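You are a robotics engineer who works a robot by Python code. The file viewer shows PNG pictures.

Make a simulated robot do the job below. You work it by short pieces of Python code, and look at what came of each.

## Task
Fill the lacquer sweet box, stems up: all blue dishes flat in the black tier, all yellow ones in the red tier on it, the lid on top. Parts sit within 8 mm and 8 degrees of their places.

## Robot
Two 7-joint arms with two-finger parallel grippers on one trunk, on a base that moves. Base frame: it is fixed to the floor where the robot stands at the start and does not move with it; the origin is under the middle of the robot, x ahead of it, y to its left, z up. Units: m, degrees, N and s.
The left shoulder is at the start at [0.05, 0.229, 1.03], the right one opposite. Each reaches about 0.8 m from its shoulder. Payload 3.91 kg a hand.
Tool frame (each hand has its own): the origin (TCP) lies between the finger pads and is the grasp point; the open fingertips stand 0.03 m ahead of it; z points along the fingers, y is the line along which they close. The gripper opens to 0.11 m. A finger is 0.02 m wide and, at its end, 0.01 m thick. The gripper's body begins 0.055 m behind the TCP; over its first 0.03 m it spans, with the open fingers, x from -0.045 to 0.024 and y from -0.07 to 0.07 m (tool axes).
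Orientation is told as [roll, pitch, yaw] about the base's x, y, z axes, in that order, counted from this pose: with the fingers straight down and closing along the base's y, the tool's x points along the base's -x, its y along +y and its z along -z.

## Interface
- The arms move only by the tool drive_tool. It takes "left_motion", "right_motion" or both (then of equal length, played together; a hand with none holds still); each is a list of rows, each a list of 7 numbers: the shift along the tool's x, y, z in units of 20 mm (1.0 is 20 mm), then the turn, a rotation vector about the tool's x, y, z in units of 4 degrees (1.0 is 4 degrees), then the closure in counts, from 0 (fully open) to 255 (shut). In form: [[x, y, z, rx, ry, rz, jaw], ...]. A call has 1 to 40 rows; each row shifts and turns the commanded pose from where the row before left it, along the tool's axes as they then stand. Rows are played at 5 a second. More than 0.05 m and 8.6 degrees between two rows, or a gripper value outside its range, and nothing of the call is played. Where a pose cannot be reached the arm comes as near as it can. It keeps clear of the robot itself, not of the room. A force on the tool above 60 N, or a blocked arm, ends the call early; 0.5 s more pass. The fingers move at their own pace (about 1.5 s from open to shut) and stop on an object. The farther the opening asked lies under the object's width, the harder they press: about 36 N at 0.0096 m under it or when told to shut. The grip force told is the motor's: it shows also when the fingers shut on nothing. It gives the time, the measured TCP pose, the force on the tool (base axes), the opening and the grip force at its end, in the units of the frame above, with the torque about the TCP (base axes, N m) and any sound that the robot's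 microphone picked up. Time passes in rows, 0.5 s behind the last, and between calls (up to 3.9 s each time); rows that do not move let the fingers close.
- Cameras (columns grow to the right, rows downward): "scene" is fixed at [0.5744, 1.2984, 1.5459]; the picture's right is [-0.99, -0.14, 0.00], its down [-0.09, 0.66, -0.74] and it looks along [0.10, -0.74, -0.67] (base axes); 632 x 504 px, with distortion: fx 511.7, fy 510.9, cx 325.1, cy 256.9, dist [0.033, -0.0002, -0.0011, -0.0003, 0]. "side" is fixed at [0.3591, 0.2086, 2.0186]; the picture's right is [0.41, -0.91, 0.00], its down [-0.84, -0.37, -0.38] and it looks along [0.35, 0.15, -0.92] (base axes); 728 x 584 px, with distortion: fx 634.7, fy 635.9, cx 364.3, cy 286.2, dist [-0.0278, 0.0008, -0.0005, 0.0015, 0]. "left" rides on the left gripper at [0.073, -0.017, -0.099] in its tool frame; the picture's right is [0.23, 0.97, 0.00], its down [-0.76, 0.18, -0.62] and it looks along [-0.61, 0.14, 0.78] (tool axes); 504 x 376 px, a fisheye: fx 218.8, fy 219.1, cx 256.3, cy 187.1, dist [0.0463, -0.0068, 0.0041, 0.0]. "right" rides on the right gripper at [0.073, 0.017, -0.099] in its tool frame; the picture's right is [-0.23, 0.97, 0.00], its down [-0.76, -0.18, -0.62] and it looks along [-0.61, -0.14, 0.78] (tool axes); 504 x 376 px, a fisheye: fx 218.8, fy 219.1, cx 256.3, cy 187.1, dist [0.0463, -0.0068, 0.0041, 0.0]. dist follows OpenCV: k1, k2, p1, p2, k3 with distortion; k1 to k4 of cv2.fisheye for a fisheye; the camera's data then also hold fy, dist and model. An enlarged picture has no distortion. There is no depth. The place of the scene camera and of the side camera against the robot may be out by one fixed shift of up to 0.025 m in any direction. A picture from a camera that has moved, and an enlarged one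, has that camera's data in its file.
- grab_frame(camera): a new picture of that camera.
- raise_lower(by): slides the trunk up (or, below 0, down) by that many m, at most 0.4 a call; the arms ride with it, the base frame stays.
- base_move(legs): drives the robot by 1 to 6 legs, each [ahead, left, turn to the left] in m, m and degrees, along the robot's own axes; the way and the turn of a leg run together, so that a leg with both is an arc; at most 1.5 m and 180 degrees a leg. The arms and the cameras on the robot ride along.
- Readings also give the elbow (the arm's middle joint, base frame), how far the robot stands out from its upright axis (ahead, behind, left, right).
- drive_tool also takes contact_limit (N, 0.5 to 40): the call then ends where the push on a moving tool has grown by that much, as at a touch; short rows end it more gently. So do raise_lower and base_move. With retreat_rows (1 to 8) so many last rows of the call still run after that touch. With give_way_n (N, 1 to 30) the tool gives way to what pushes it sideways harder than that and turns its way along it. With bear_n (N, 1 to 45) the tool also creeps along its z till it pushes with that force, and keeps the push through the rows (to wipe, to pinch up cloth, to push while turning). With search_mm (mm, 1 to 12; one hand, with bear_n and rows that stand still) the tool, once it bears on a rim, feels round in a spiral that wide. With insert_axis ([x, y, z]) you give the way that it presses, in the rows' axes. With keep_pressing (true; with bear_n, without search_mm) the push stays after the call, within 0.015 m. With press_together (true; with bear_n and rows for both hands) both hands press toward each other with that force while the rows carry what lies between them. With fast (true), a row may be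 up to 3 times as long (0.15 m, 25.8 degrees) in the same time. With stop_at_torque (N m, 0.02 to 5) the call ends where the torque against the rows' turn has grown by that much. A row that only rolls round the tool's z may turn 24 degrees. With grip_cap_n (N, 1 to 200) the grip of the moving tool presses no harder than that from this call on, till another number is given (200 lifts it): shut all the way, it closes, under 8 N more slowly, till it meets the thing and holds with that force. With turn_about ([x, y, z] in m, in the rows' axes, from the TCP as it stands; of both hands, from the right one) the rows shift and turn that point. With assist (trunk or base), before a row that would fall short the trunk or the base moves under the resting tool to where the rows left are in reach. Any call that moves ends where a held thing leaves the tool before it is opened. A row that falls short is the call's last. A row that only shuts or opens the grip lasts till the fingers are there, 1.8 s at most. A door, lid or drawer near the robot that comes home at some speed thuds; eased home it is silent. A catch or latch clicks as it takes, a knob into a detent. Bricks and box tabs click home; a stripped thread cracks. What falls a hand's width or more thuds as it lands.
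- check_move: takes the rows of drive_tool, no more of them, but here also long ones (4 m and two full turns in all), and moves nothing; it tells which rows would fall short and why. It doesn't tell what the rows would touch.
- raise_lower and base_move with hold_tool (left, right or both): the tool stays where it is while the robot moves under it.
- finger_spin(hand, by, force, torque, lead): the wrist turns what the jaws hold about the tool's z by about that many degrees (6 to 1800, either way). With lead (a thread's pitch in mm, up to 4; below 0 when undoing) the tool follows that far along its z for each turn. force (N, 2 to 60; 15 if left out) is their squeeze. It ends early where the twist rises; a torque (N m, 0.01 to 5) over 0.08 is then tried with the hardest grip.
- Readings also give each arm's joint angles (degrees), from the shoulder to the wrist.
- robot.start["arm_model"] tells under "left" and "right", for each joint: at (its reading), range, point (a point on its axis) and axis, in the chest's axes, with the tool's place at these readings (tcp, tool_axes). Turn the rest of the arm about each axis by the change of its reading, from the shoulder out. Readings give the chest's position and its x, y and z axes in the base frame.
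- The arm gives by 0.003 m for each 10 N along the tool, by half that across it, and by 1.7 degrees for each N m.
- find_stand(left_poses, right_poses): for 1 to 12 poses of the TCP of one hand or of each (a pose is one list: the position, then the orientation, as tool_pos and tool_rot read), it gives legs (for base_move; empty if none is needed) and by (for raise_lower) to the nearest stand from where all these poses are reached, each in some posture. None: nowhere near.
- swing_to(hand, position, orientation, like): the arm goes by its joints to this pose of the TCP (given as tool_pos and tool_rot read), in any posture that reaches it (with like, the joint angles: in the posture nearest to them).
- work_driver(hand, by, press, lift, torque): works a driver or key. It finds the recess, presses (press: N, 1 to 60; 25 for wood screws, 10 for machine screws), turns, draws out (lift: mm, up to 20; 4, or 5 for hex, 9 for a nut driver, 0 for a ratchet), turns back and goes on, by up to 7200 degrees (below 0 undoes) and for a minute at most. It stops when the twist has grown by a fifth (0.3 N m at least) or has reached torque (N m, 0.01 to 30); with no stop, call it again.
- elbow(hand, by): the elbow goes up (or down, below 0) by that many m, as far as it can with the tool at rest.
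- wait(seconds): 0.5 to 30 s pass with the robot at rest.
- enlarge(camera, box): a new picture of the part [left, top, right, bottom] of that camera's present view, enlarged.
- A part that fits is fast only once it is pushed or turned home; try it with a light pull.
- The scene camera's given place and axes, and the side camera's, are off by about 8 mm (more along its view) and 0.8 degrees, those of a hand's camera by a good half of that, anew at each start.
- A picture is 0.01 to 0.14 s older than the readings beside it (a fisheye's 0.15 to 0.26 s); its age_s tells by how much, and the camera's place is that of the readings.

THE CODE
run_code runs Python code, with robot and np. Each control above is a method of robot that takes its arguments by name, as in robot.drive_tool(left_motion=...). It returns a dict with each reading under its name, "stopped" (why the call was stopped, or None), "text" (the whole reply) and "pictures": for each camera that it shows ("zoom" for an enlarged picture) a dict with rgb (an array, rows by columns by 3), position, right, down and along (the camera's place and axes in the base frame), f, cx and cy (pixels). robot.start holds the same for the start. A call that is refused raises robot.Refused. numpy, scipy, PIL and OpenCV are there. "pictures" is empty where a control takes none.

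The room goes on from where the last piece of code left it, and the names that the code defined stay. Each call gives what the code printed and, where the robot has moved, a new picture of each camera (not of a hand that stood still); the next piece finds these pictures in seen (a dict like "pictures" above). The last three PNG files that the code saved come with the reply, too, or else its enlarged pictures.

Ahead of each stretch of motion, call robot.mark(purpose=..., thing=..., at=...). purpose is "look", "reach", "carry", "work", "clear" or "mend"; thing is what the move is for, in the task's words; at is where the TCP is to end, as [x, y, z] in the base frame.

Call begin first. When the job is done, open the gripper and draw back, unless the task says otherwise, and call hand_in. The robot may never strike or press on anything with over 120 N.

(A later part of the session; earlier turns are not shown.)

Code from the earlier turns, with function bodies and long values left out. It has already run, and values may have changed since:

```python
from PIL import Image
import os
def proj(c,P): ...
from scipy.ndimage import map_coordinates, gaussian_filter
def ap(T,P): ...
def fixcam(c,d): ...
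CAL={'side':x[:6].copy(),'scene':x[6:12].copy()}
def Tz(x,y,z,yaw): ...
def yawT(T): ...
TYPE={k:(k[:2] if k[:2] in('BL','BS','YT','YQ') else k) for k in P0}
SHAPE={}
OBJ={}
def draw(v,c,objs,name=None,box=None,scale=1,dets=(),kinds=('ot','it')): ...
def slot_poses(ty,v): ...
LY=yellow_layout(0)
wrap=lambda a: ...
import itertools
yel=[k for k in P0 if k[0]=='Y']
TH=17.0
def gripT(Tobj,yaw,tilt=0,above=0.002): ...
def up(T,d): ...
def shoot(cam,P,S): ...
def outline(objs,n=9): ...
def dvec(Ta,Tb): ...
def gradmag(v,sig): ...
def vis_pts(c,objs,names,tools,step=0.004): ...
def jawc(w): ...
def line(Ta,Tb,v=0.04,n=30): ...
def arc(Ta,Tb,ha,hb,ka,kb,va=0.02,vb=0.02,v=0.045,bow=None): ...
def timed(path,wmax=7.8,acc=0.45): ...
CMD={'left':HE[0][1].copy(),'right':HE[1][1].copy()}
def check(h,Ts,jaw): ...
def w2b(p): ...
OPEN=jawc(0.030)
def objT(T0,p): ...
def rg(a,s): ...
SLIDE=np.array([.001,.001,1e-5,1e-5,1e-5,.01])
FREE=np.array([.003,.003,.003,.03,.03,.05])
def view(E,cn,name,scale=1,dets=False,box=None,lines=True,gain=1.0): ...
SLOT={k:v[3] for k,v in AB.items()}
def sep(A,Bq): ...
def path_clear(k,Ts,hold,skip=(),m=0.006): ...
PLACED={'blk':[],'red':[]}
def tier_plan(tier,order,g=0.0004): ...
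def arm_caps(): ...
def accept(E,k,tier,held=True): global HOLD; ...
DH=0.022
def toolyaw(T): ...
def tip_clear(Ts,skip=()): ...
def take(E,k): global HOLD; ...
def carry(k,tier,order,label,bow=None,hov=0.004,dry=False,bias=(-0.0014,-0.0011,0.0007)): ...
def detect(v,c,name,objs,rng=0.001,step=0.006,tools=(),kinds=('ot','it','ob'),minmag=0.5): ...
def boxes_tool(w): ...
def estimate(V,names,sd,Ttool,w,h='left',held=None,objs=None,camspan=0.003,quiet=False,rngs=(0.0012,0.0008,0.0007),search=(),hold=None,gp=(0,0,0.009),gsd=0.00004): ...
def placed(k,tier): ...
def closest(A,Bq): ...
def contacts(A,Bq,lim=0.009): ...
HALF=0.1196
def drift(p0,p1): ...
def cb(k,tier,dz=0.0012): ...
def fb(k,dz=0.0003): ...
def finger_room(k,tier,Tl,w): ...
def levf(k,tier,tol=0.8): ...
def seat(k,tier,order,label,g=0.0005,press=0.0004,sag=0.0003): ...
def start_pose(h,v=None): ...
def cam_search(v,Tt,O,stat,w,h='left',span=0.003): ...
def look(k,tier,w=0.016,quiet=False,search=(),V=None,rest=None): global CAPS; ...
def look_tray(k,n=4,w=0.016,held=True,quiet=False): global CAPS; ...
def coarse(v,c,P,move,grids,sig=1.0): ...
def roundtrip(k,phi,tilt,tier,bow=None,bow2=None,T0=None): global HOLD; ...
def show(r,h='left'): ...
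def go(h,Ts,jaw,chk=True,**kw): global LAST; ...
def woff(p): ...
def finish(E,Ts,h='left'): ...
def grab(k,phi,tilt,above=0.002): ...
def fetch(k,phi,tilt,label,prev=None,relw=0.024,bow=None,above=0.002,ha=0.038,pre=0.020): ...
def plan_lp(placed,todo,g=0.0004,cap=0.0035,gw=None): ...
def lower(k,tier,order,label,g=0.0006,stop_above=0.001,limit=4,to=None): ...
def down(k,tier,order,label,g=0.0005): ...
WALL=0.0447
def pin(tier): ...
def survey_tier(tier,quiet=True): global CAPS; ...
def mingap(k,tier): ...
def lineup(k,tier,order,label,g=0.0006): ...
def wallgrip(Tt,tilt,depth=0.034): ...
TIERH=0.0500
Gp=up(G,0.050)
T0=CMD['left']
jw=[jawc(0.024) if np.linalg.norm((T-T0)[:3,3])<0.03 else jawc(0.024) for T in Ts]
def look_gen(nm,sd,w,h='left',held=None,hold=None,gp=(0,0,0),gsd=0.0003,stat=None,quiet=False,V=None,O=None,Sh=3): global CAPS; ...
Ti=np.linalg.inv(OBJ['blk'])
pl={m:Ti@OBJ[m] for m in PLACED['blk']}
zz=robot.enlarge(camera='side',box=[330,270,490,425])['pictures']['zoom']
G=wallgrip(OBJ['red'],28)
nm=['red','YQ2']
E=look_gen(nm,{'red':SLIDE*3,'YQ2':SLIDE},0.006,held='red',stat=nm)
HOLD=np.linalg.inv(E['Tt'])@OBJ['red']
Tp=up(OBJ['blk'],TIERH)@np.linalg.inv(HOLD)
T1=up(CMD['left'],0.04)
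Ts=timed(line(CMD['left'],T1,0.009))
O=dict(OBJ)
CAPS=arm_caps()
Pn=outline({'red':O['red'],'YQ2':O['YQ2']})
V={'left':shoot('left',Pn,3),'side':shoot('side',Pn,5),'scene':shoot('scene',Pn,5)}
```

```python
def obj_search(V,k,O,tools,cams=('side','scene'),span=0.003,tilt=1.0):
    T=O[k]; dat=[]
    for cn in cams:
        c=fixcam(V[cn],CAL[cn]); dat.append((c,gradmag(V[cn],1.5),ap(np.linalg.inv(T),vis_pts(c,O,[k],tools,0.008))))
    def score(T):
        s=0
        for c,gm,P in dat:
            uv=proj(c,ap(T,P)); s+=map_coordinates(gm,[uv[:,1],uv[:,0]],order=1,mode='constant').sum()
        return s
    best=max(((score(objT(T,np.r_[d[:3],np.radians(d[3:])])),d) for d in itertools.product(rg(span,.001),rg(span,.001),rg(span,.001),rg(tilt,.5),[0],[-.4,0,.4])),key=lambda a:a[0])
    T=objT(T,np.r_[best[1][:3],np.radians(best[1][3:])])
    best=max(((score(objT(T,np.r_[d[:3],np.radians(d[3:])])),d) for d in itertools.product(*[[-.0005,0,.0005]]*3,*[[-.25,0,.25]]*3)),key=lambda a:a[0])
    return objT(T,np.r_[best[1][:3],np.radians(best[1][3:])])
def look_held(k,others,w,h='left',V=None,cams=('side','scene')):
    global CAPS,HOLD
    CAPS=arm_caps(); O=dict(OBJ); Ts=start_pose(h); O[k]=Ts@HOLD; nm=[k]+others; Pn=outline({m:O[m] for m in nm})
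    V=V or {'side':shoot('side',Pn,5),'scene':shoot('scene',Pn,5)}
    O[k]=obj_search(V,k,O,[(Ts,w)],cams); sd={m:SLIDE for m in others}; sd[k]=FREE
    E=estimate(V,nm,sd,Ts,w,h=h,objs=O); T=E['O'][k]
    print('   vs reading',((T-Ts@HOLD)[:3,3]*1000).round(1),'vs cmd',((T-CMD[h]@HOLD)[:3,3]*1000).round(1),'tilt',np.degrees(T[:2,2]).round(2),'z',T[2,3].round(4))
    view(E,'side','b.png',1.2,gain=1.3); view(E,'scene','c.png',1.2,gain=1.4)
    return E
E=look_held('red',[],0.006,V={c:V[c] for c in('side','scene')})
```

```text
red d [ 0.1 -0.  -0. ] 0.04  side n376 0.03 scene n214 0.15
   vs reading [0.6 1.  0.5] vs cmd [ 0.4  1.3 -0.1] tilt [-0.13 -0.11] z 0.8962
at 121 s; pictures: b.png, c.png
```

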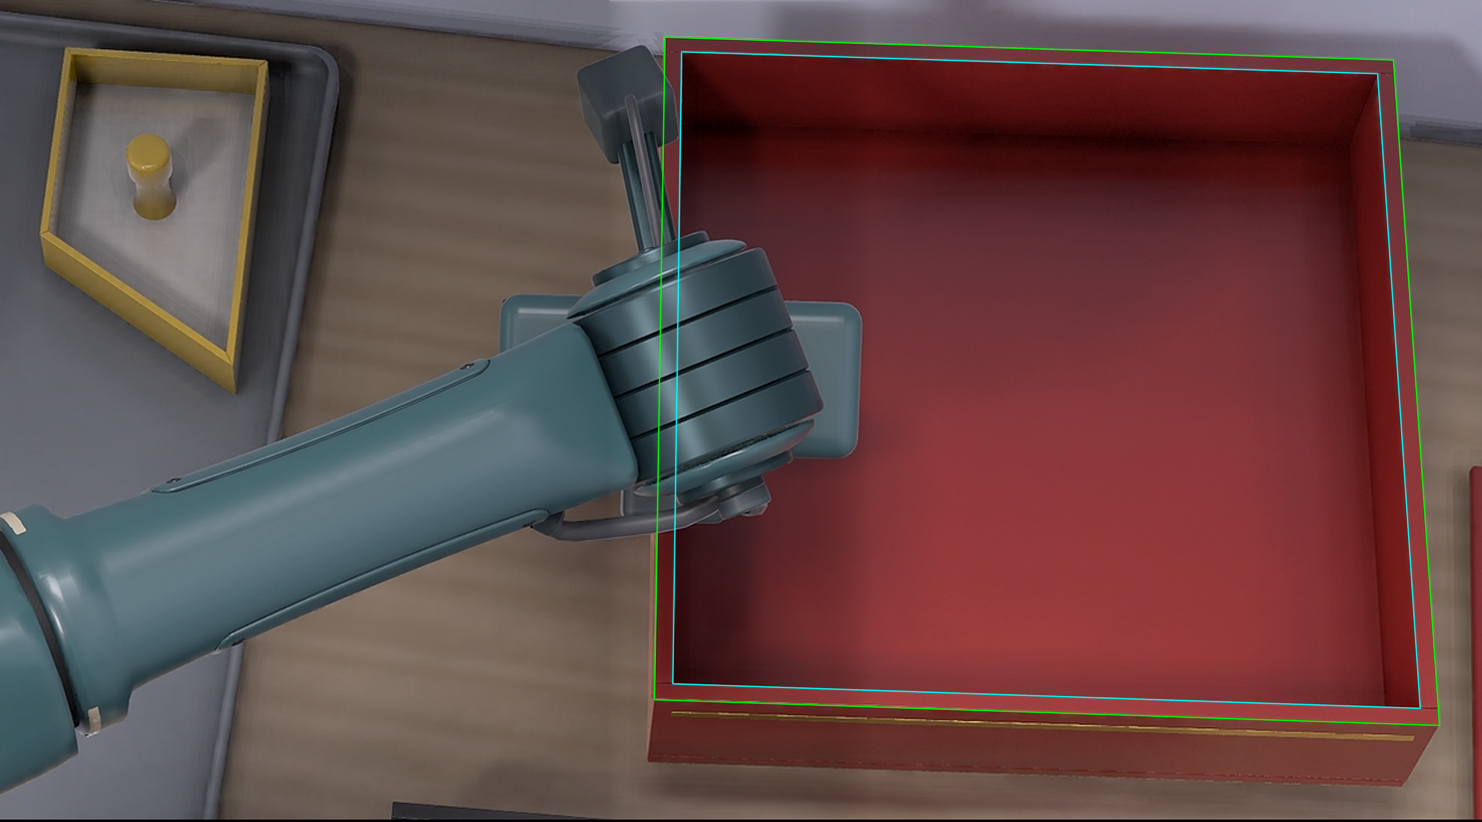

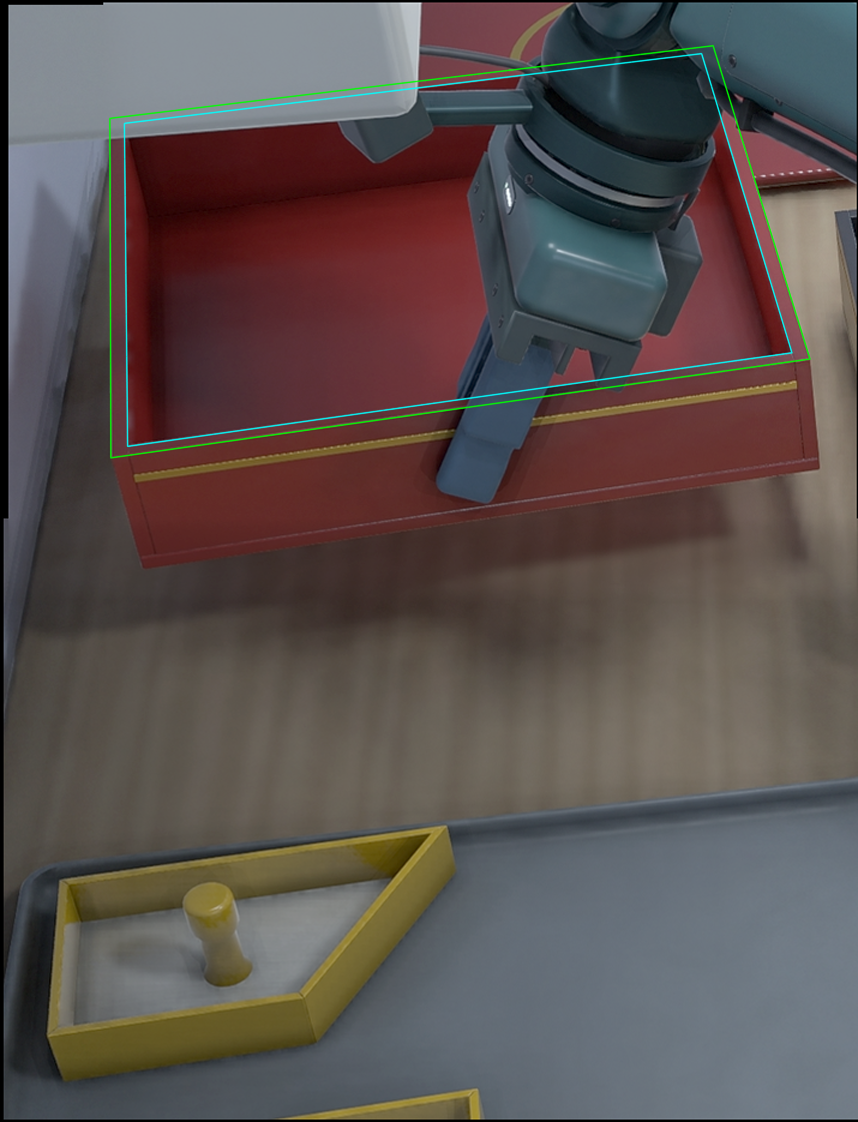

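```python
OBJ['red']=E['O']['red']; CMD['left']=OBJ['red']@np.linalg.inv(HOLD)
Tp=up(OBJ['blk'],TIERH)@np.linalg.inv(HOLD); Th=up(Tp,0.013); Th[:3,3]+=drift(CMD['left'][:3,3],Th[:3,3])
Ts=timed(arc(CMD['left'],Th,0.034,0.014,0.022,0.012,va=0.016,vb=0.008,v=0.028),acc=0.25)
SHAPE['tier']['h']=0.055; print(len(Ts),path_clear('red',Ts[:-2],HOLD,skip=PLACED['blk'])); SHAPE['tier']['h']=0.045
robot.mark(purpose='carry',thing='red tier',at=w2b(Tp[:3,3]))
r=go('left',Ts+[Th]*2,255)
for m in PLACED['blk']: OBJ.pop(m)
E=look_held('red',['blk'],0.006)
print(dvec(OBJ['blk'],E['O']['red']).round(2),dvec(E['O']['blk'],E['O']['red']).round(2))
```

```text
17 (0.0205, 'blk')
t 124.6 stop None F [0.8, 0.4, -5.2] M [0.62, 0.26, 0.04] w 0.0057 36.3 q [70, 40, -90, 124, -135, 101, 118] chest z 1.1867
   red d [-0.2 -0.2 -0.2] 0.07  side n375 0.09 scene n221 0.24
   blk d [-0.4 -0.5  0. ] 0.17  side n94 0.29 scene n92 0.67
   vs reading [ 0.3  0.3 -0.2] vs cmd [ 1.7 -1.3 -0.1] tilt [ 0.02 -0.04] z 0.9196
[ 0.32 -0.49 62.89  0.04  0.01  0.08] [ 0.81 -0.16 62.88  0.04  0.01 -0.08]
at 125 s; pictures: scene, left, side, b.png, c.png
```

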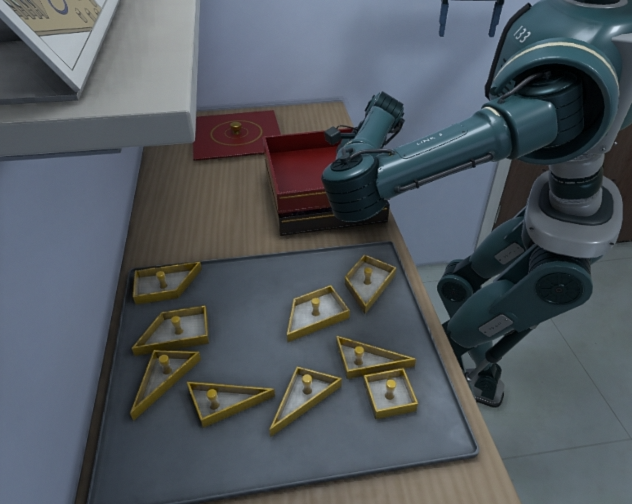

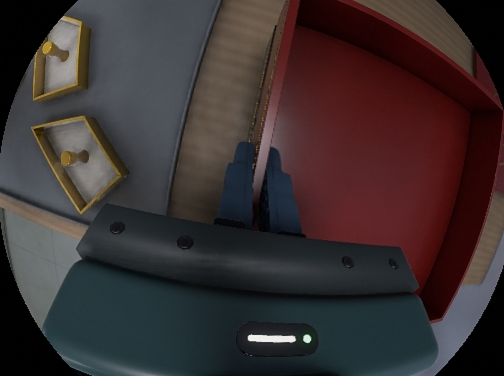

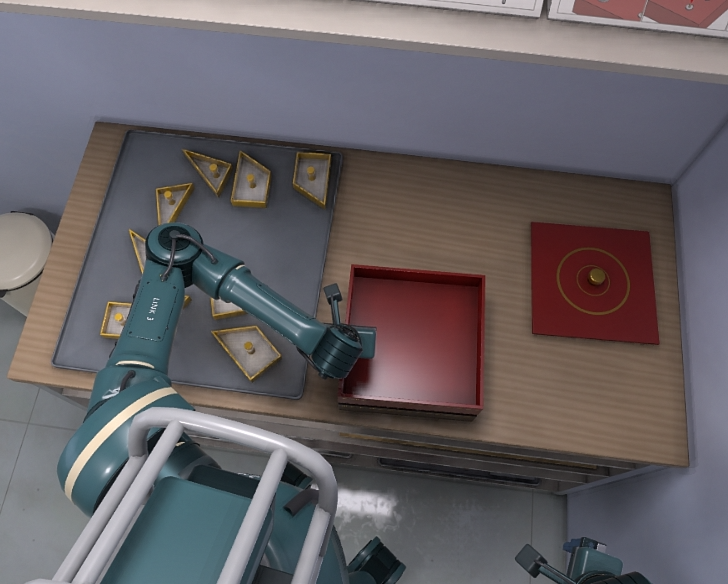

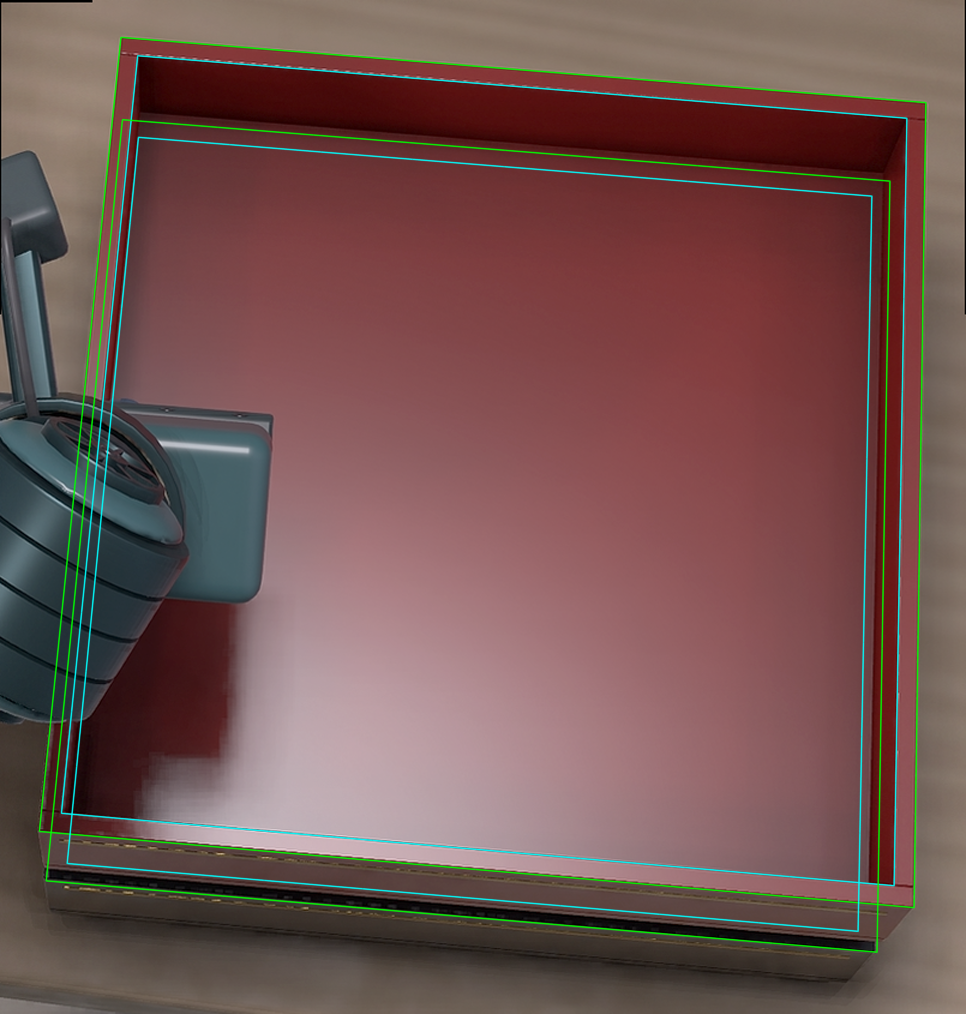

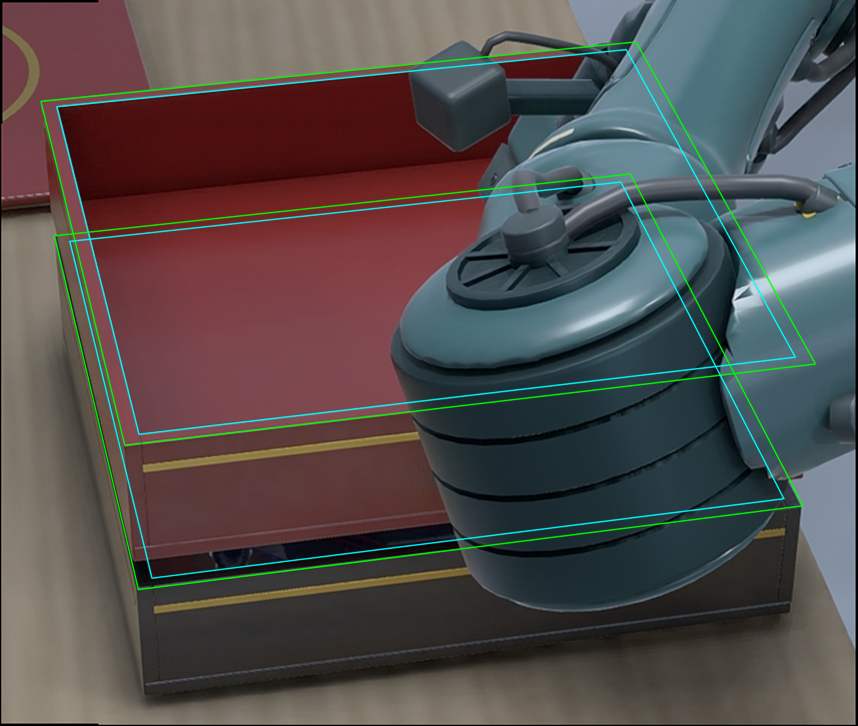

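```python
OBJ['red']=E['O']['red']; CMD['left']=OBJ['red']@np.linalg.inv(HOLD)
Tl=np.linalg.inv(OBJ['blk'])@OBJ['red']; K=np.linalg.inv(Tz(*Tl[:3,3],yawT(Tl)))@Tl
lv=lambda z: up(OBJ['blk'],TIERH+z)@K@np.linalg.inv(HOLD)
Ts=[lv(z) for z in(0.011,0.008,0.0055,0.0035,0.0015,0.0,-0.001)]
robot.mark(purpose='carry',thing='red tier',at=w2b(lv(0)[:3,3]))
r=go('left',Ts+[Ts[-1]]*2,255,contact_limit=7); print(r['left_elbow'])
E=look_held('red',[],0.006)
print(dvec(OBJ['blk'],E['O']['red']).round(2))
```

```text
t 126.6 stop None F [0.6, 0.1, -2.3] M [0.75, -0.07, 0.05] w 0.0057 35.7 q [69, 40, -91, 123, -137, 100, 118] chest z 1.1867
[0.6122, 0.6608, 1.095]
   red d [-0.3  0.1  0.1] 0.10  side n376 0.07 scene n222 0.23
   vs reading [ 0.2  0.6 -0.4] vs cmd [ 0.6 -0.7  2. ] tilt [-0.05 -0.1 ] z 0.9078
[ 0.32 -0.84 51.    0.08 -0.08  0.12]
at 127 s; pictures: scene, left, side, b.png, c.png
```

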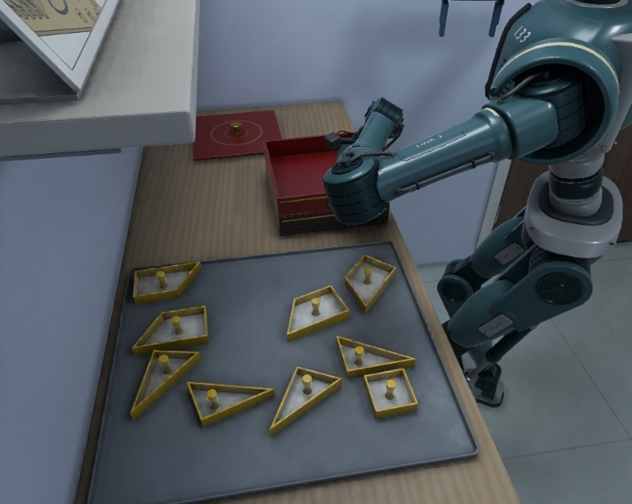

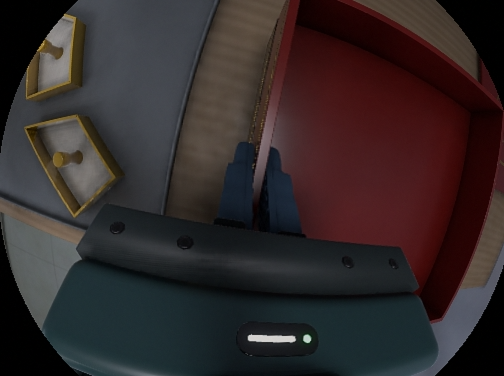

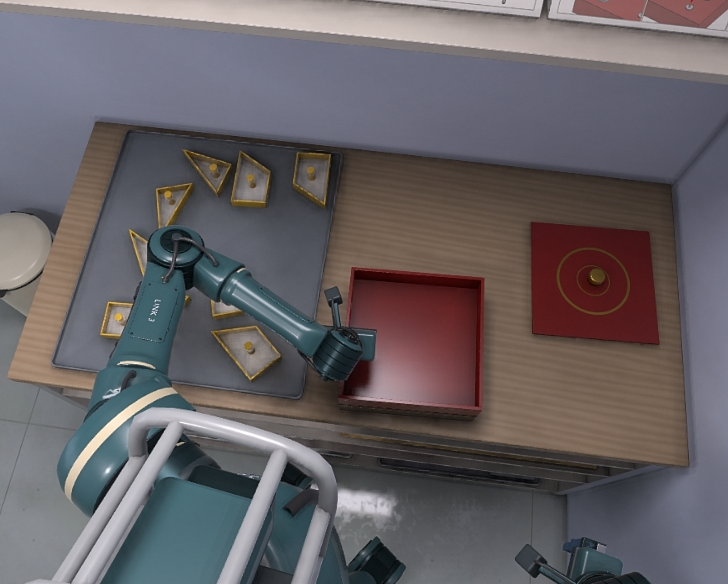

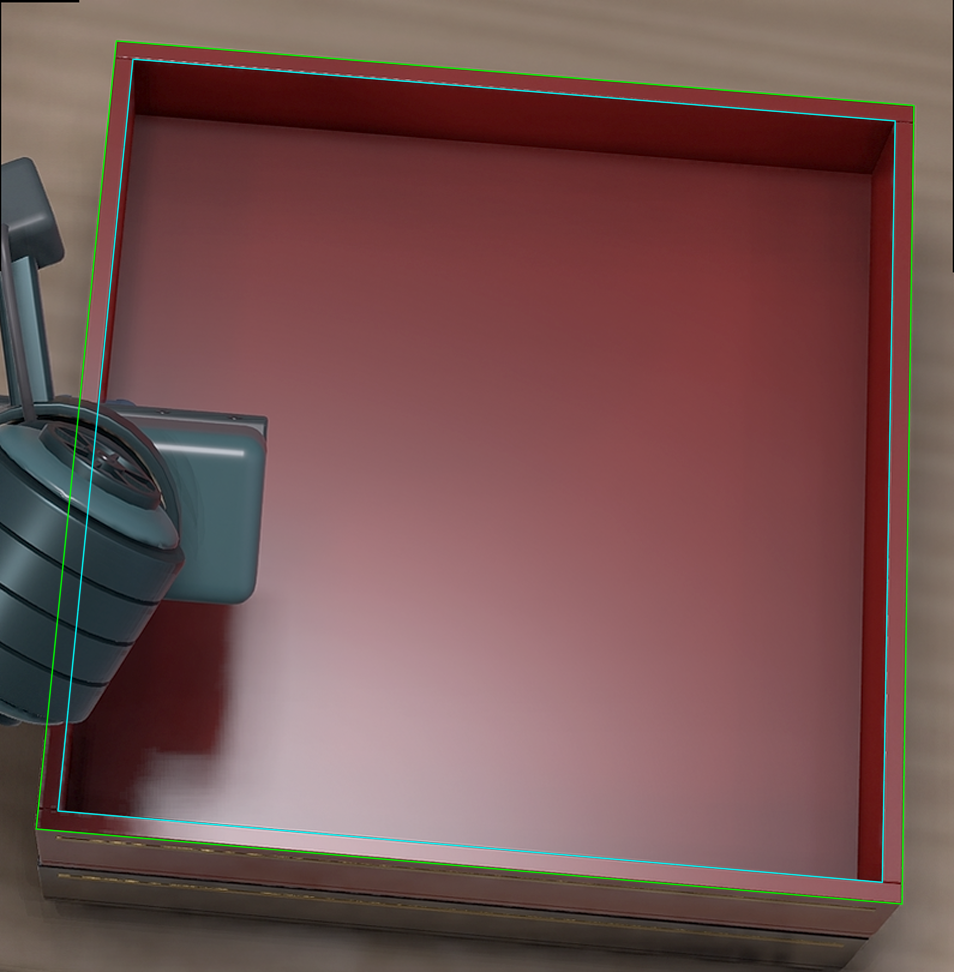

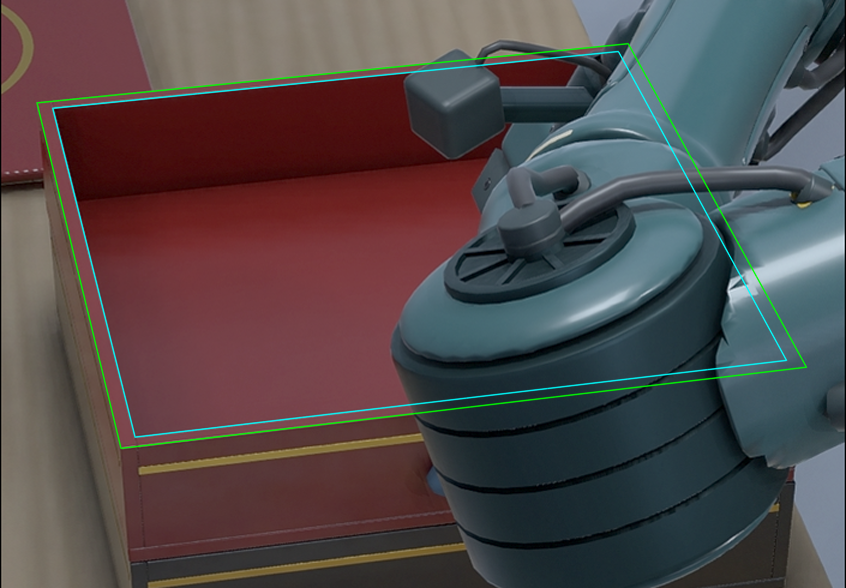

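```python
T=up(CMD['left'],-0.0012)
r=go('left',[T]*3,255,contact_limit=9)
E=look_held('red',[],0.006)
print(dvec(OBJ['blk'],E['O']['red']).round(2))
os.remove('b.png'); os.remove('c.png')
z=robot.enlarge(camera='scene',box=[255,180,345,250]); z=robot.enlarge(camera='side',box=[390,370,500,440])
```

```text
t 127.4 stop None F [2.2, 2.0, 2.0] M [0.66, 0.29, 0.01] w 0.0057 36.0 q [68, 40, -91, 123, -137, 100, 118] chest z 1.1867
   red d [-0.3  0.1  0.2] 0.10  side n376 0.08 scene n222 0.23
   vs reading [ 0.2  0.6 -0.3] vs cmd [ 0.5 -0.7  3.2] tilt [-0.07 -0.08] z 0.9078
[ 0.26 -0.85 51.02  0.05 -0.09  0.11]
at 127 s; pictures: scene, side, 1091_zoom.png, 1092_zoom.png, 1093_zoom.png
```

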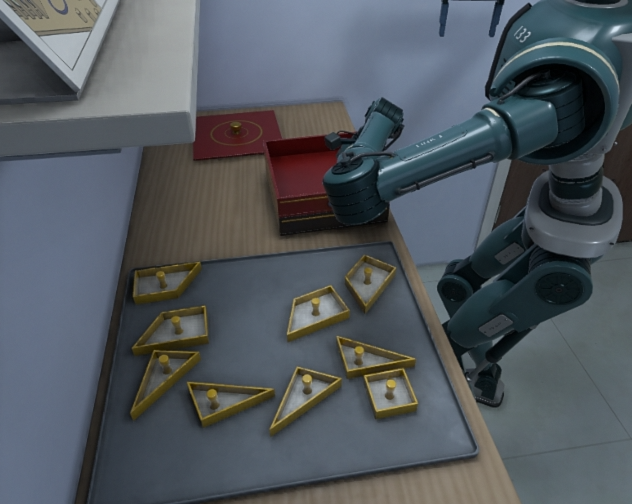

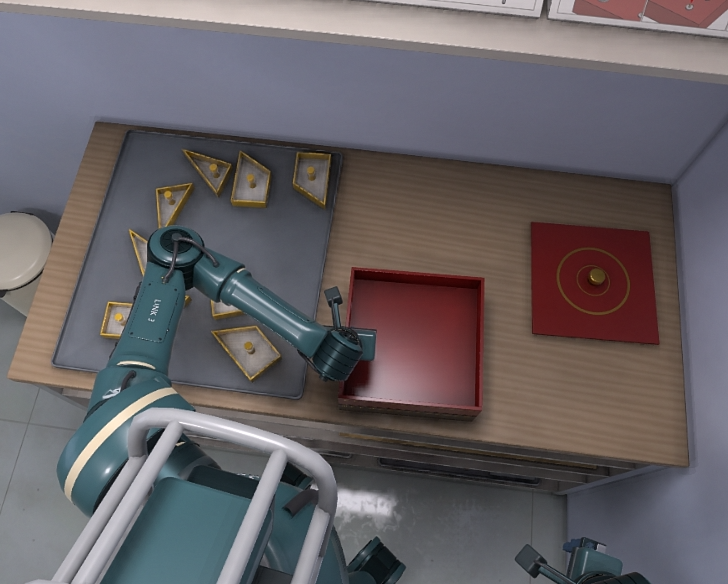

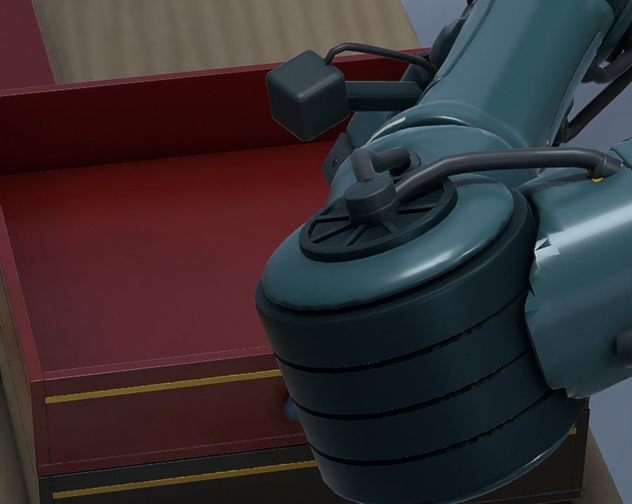

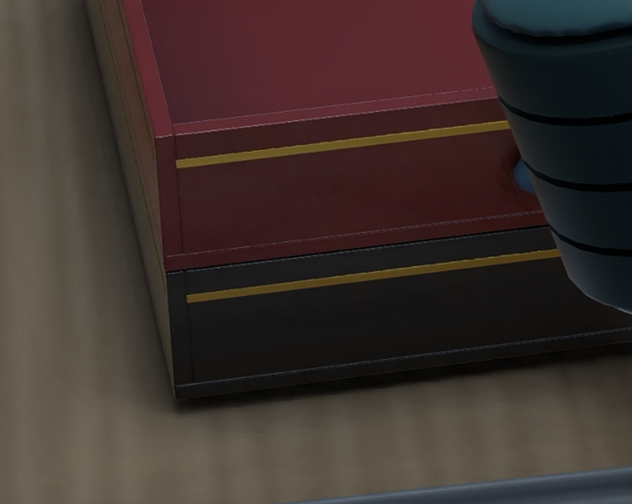

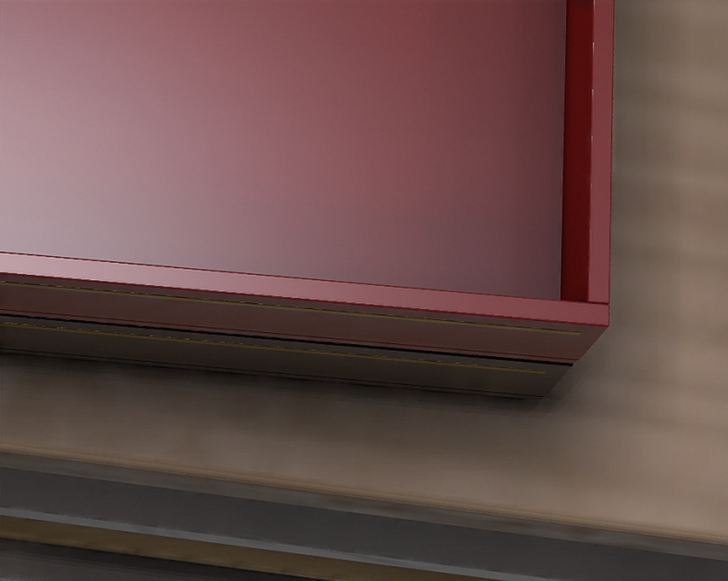

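```python
OBJ['red']=E['O']['red']; CMD['left']=up(OBJ['red']@np.linalg.inv(HOLD),-0.002); OBJ['red']=Tz(*OBJ['red'][:3,3],yawT(OBJ['red']))
BLK=OBJ.pop('blk'); BLUEDONE=list(PLACED['blk'])
YS_={s:[Tz(p[0][0],p[0][1],0,p[1]) for p in slot_poses(s[:2],LY[s])] for s in LY}
for s in YS_: TYPE['s'+s]=s[:2]
print({s:(v[0][:2,3]*1000).round().tolist() for s,v in YS_.items()})
ring=['YT0','YQ0','YT1','YQ1','YT2','YQ2','YT3','YQ3']
orders={'ccw T':ring,'ccw Q':ring[1:]+ring[:1],'cw Q':ring[::-1],'cw T':ring[:1]+ring[:0:-1],'T first':ring[0::2]+ring[1::2],'Q first':ring[1::2]+ring[0::2]}
for n,od in orders.items():
    o=plan_lp({},{'s'+s:YS_[s][0] for s in od+['YS']},0.0006); print(n,{k[1:]:round(float(v[2])*1000,1) for k,v in o.items()})
for k in yel:
    print(k,{s:[int(wrap(yawT(OBJ['red']@T)-yawT(OBJ[k]))) for T in YS_[s]] for s in YS_ if s[:2]==TYPE[k]})
```

```text
{'YT0': [-24.0, -91.0], 'YQ0': [46.0, -76.0], 'YT1': [91.0, -24.0], 'YQ1': [76.0, 46.0], 'YT2': [24.0, 91.0], 'YQ2': [-46.0, 76.0], 'YT3': [-91.0, 24.0], 'YQ3': [-76.0, -46.0], 'YS': [0.0, 0.0]}
ccw T {'YT0': 3.5, 'YQ0': 3.5, 'YT1': 3.5, 'YQ1': 2.1, 'YT2': 3.5, 'YQ2': 2.5, 'YT3': 3.5, 'YQ3': 2.1, 'YS': 2.1}
ccw Q {'YQ0': 3.5, 'YT1': 3.5, 'YQ1': 1.9, 'YT2': 3.5, 'YQ2': 2.8, 'YT3': 3.5, 'YQ3': 3.0, 'YT0': 1.9, 'YS': 1.9}
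cw Q {'YQ3': 3.5, 'YT3': 3.3, 'YQ2': 3.5, 'YT2': 3.5, 'YQ1': 3.5, 'YT1': 3.5, 'YQ0': 2.3, 'YT0': 2.2, 'YS': 2.2}
cw T {'YT0': 3.5, 'YQ3': 3.5, 'YT3': 3.4, 'YQ2': 3.5, 'YT2': 3.5, 'YQ1': 3.5, 'YT1': 3.5, 'YQ0': 2.2, 'YS': 2.2}
T first {'YT0': 3.5, 'YT1': 3.5, 'YT2': 3.5, 'YT3': 3.5, 'YQ0': 1.9, 'YQ1': 1.9, 'YQ2': 1.9, 'YQ3': 1.9, 'YS': 1.9}
Q first {'YQ0': 3.5, 'YQ1': 2.7, 'YQ2': 3.5, 'YQ3': 2.9, 'YT0': 1.6, 'YT1': 1.6, 'YT2': 2.4, 'YT3': 2.4, 'YS': 1.6}
YT1 {'YT0': [137], 'YT1': [-132], 'YT2': [-42], 'YT3': [47]}
YT2 {'YT0': [17], 'YT1': [107], 'YT2': [-162], 'YT3': [-72]}
YT3 {'YT0': [152], 'YT1': [-117], 'YT2': [-27], 'YT3': [62]}
YT4 {'YT0': [32], 'YT1': [122], 'YT2': [-147], 'YT3': [-57]}
YQ1 {'YQ0': [-57], 'YQ1': [32], 'YQ2': [122], 'YQ3': [-147]}
YQ2 {'YQ0': [122], 'YQ1': [-147], 'YQ2': [-57], 'YQ3': [32]}
YQ3 {'YQ0': [-72], 'YQ1': [17], 'YQ2': [107], 'YQ3': [-162]}
YQ4 {'YQ0': [-102], 'YQ1': [-12], 'YQ2': [77], 'YQ3': [167]}
YS {'YS': [-57, -147, 122, 32]}
at 127 s; pictures: none, as the robot has not moved
```

```python
ASG={'YT1':'YT2','YQ3':'YQ1','YT3':'YT1','YQ1':'YQ0','YT2':'YT0','YQ2':'YQ3','YT4':'YT3','YQ4':'YQ2','YS':'YS'}
ORDY=list(ASG)
for k,s in ASG.items(): SLOT[k]=YS_[s][0]
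o,pl=tier_plan('red',ORDY,0.0006); print({m:round(float(v[2])*1000,1) for m,v in o.items()})
for a in(('YT1',200,20),('YT1',212,20),('YT1',220,22),('YQ3',150,0),('YT3',190,0),('YQ1',175,14),('YT2',150,0),('YT2',185,10),('YQ2',170,24),('YT4',190,0),('YQ4',110,0),('YS',170,0)): roundtrip(*a,'red')
```

```text
{'YT1': 3.5, 'YQ3': 3.5, 'YT3': 3.4, 'YQ1': 3.5, 'YT2': 3.5, 'YQ2': 3.5, 'YT4': 3.5, 'YQ4': 2.2, 'YS': 2.2}
YT1 200 20 place yaw 157 fingers [-3.0, 1000.0] every row is in reach
YT1 212 20 place yaw 169 fingers [-1.4, 1000.0] every row is in reach
YT1 220 22 place yaw 177 fingers [0.2, 1000.0] every row is in reach
YQ3 150 0 place yaw 167 fingers [28.2, 1000.0] every row is in reach
YT3 190 0 place yaw 72 fingers [3.5, 1000.0] every row is in reach
YQ1 175 14 place yaw 117 fingers [24.1, 1000.0] every row is in reach
YT2 150 0 place yaw 167 fingers [3.8, 1000.0] every row is in reach
YT2 185 10 place yaw 202 fingers [-1.5, 1000.0] every row is in reach
YQ2 170 24 place yaw 202 fingers [17.7, 1000.0] every row is in reach
YT4 190 0 place yaw 132 fingers [4.4, 1000.0] every row is in reach
YQ4 110 0 place yaw 187 fingers [20.6, 1000.0] every row is in reach
YS 170 0 place yaw 112 fingers [95.0, 1000.0] every row is in reach
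at 127 s; pictures: scene, side
```

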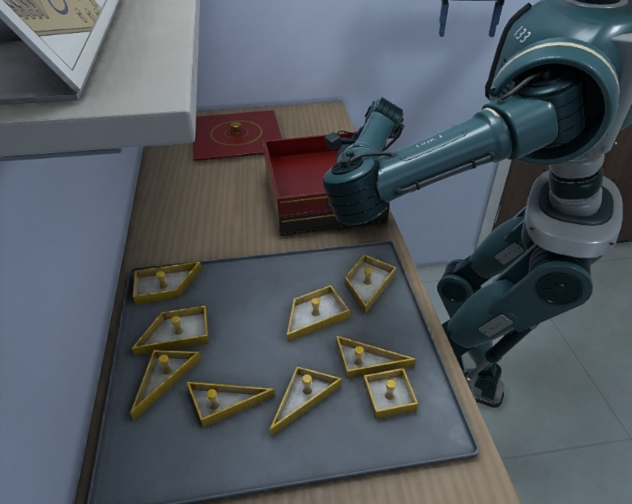

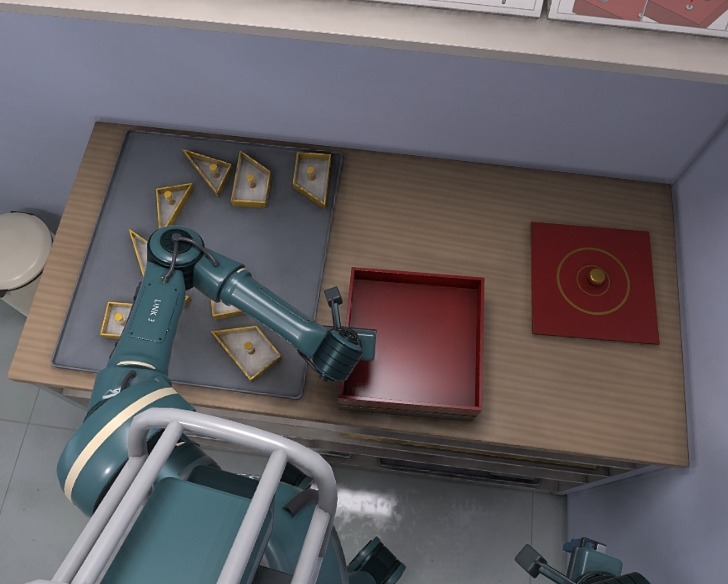

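```python
def finger_room(k,tier,Tl,w):
    T=Tz(Tl[0,3],Tl[1,3],-WALL+DH,yawT(Tl))@np.linalg.inv(HOLD)
    P=ap(T,[[x*(.0102 if z>.002 else .0115),s*(w/2+y*(.0113 if z>.002 else .016)),z] for x in(-1,1) for s in(-1,1) for y in(0,1) for z in np.linspace(-.02,.03,51)])
    a=HALF-np.abs(P[P[:,2]<0.001][:,:2]).max(); Ti=np.linalg.inv(OBJ[tier]); Q=P[P[:,2]<-WALL+DH+0.017]
    b=min([np.linalg.norm(Q[:,:2]-(Ti@OBJ[m])[:2,3],axis=1).min()-0.008 for m in PLACED[tier]]+[1])
    return round(float(a)*1000,1),round(float(b)*1000,1)
for a in(('YT1',212,20),('YT1',222,22)): roundtrip(*a,'red')
PLACED['blk']=BLUEDONE
def fetch(k,phi,tilt,label,prev=None,relw=0.023,bow=None,above=0.002,ha=0.038,pre=0.022,**kw):
    G=gripT(OBJ[k],TH+phi,tilt,above); Gc=up(G,pre); Gc[:3,3]+=fb(k,0); T0=CMD['left']; dz=T0[2,3]+ha-(Gc[2,3]+0.018)
    Ts=timed(arc(T0,Gc,ha,0.018,0.03,max(dz,0)+0.025,va=0.02,vb=0.014,bow=bow)); tc=tip_clear(Ts[:-1]); assert tc[0]>0.008,tc
    jw=[jawc(relw) if np.linalg.norm((T-T0)[:3,3])<0.03 else OPEN for T in Ts]
    t=check('left',Ts,jw); assert 'short' not in t,t
    if prev:
        robot.mark(purpose='clear',thing=prev,at=w2b(T0[:3,3]))
        go('left',[T0],jawc(relw),chk=False)
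    robot.mark(purpose='reach',thing=label,at=w2b(G[:3,3]))
    go('left',Ts+[Gc,Gc],jw+[OPEN,OPEN],chk=False,**kw)
    return grab(k,phi,tilt,above)
E=fetch('YT1',220,22,'yellow triangle dish',prev='red tier',ha=0.05,grip_cap_n=25)
CAPS=arm_caps(); Pn=outline({'red':OBJ['red']}); V={'side':shoot('side',Pn,5),'scene':shoot('scene',Pn,5)}
E2=estimate(V,['red'],{'red':FREE},CMD['left'],0.016); print(dvec(BLK,E2['O']['red']).round(2))
z=robot.enlarge(camera='scene',box=[255,125,405,245])['pictures']['zoom']; Image.fromarray(z['rgb']).save('b.png')
```

```text
YT1 212 20 place yaw 169 fingers [1.9, 1000.0] every row is in reach
YT1 222 22 place yaw 179 fingers [4.0, 1000.0] every row is in reach
t 129.4 stop None F [0.4, -0.8, 0.5] M [-0.02, 0.01, -0.02] w 0.0229 0.0 q [68, 40, -91, 123, -137, 100, 118] chest z 1.1867
t 133.3 stop None F [0.2, -0.3, 0.3] M [0.0, -0.01, -0.02] w 0.0302 0.0 q [69, 58, -79, 44, -113, 67, 65] chest z 1.1864
   vision-cmd [-2.8 -0.8 -0.5] vision-reading [0.4 1.2 0.7] med 0.20 
t 135.1 stop None F [0.2, -0.2, 0.1] M [0.08, 0.0, 0.03] w 0.0154 23.1 q [67, 56, -79, 41, -112, 64, 64] chest z 1.1863
   vision-cmd [-0.5 -0.1 -2.9] vision-reading [-0.   0.9  0.3] med 0.19 
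   nudged [ 0.2  0.7  0.  -0.   0.  -0.7]
in hand [-2.76 -0.2  31.97]
   red d [0.1 0.9 0. ] -0.06  side n496 0.14 scene n298 0.12
[ 0.69 -0.03 51.03  0.14 -0.11  0.06]
at 135 s; pictures: scene, left, side, a.png, b.png
```

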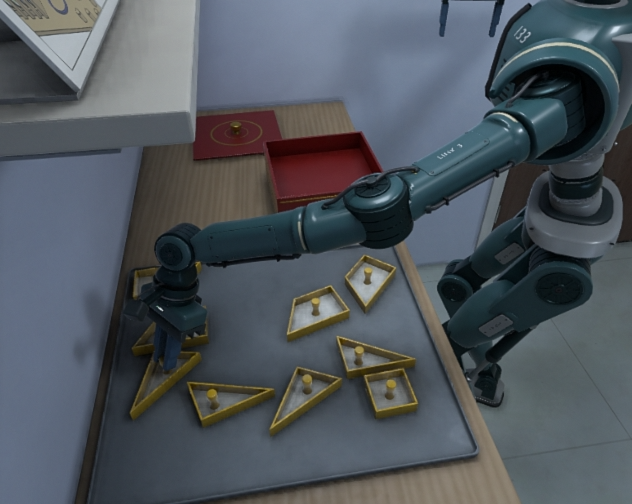

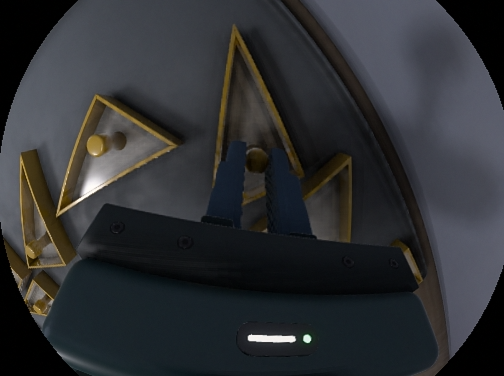

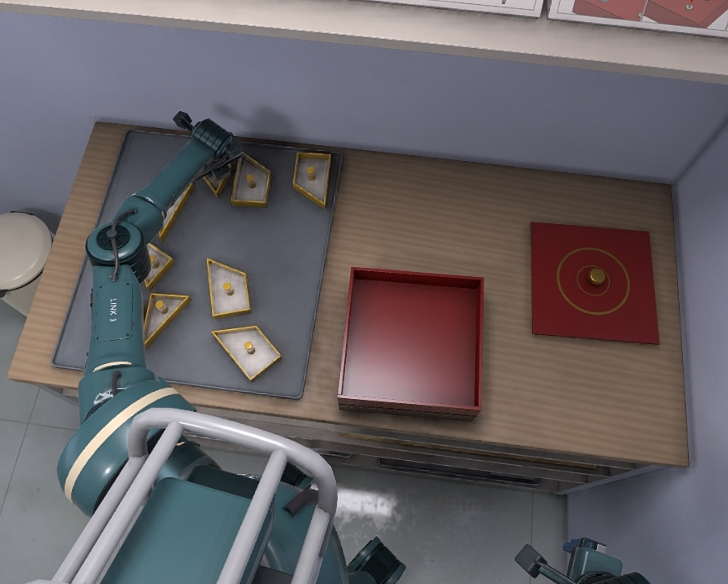

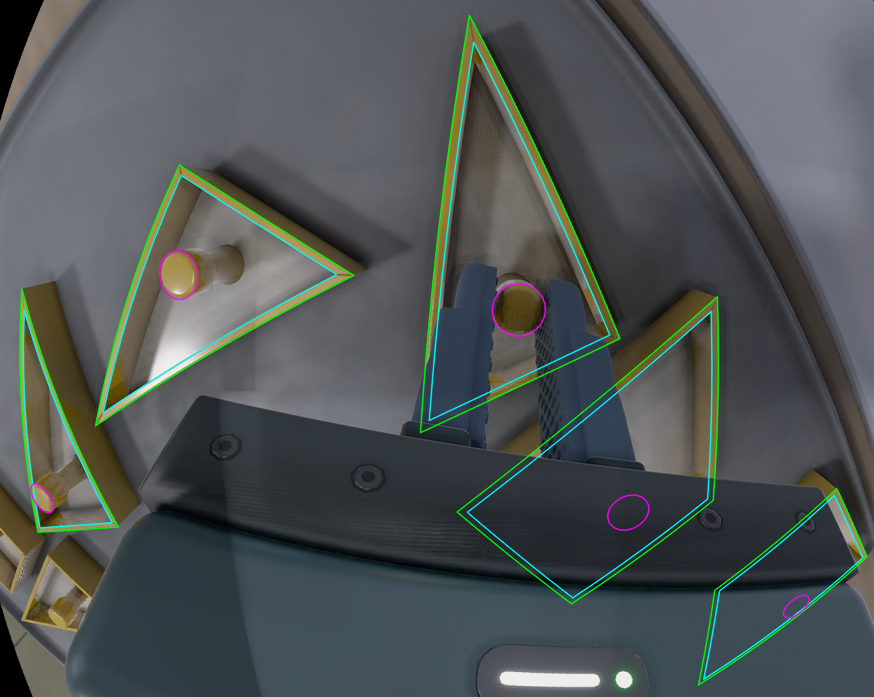

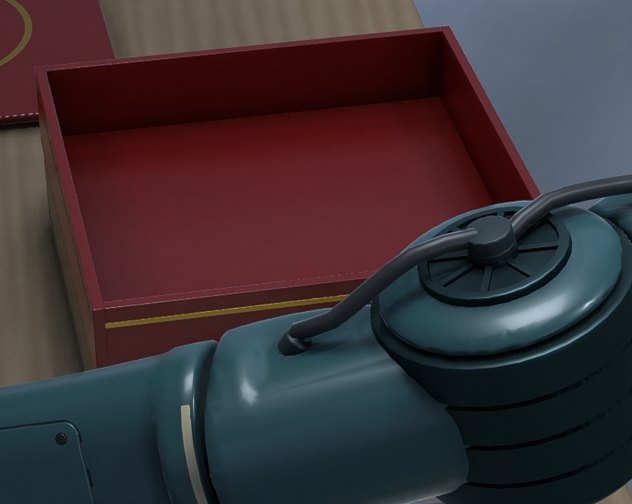

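```python
OBJ['red']=Tz(*E2['O']['red'][:3,3],yawT(E2['O']['red']))
def carry(k,tier,order,label,bow=None,hov=0.006,dry=False,bias=None):
    o,pl=tier_plan(tier,order,0.0006); Th=up(OBJ[tier]@o[k][1],DH+hov); Tt=Th@np.linalg.inv(HOLD); Tt[:3,3]+=cb(k,tier,0.0008) if bias is None else bias
    dz=Tt[2,3]-CMD['left'][2,3]
    for ha,ka in((0.042,dz+0.005),(0.055,dz),(0.07,dz-0.01),(0.09,dz-0.03)):
        Ts=timed(arc(CMD['left'],Tt,ha,0.026,ka,0.018,va=0.024,vb=0.010,bow=bow)); pc=path_clear(k,Ts[:-3],HOLD,m=0.02)
        if pc[0]>0.012: break
    print(k,'room',round(float(o[k][2])*1000,2),'rows',len(Ts),'clear',pc,'fingers',finger_room(k,tier,o[k][0],0.023))
    assert pc[0]>0.008
    if dry: print(check('left',Ts,255)); return
    robot.mark(purpose='carry',thing=label,at=w2b(up(Tt,-hov-WALL)[:3,3]))
    return go('left',Ts+[Tt]*2,255)
r=carry('YT1','red',ORDY,'yellow triangle dish')
E=look('YT1','red'); accept(E,'YT1','red')
```

```text
YT1 room 3.5 rows 18 clear (0.0223, 'YQ1') fingers (4.4, 1000.0)
t 139.2 stop None F [0.4, 0.1, -1.0] M [0.0, 0.06, 0.0] w 0.0153 22.3 q [76, 39, -83, 117, -121, 100, 106] chest z 1.1897
tool-cmd mm [ 0.06  0.22 -0.12] deg [-0.06 -0.01 -0.06] med 0.28
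   slip [-0.09 -0.11 -0.02 -0.21  0.19 -0.02]
   YT1 d [ 0.1  0.  -0.1] -0.09  left n89 0.16 scene n41 0.19
   red d [ 0.  0. -0.] -0.04  left n248 0.07 side n378 0.11 scene n202 0.28
   vision-cmd [2.3 2.4 1.4] vision-reading [0.1 1.  0.7] med 0.28 
   YT1 underside above floor 52.9 tilt [-0.11  0.45] gaps {'wall': [2.6, 1.9, 2.0]}
at 139 s; pictures: scene, left, side, a.png
```

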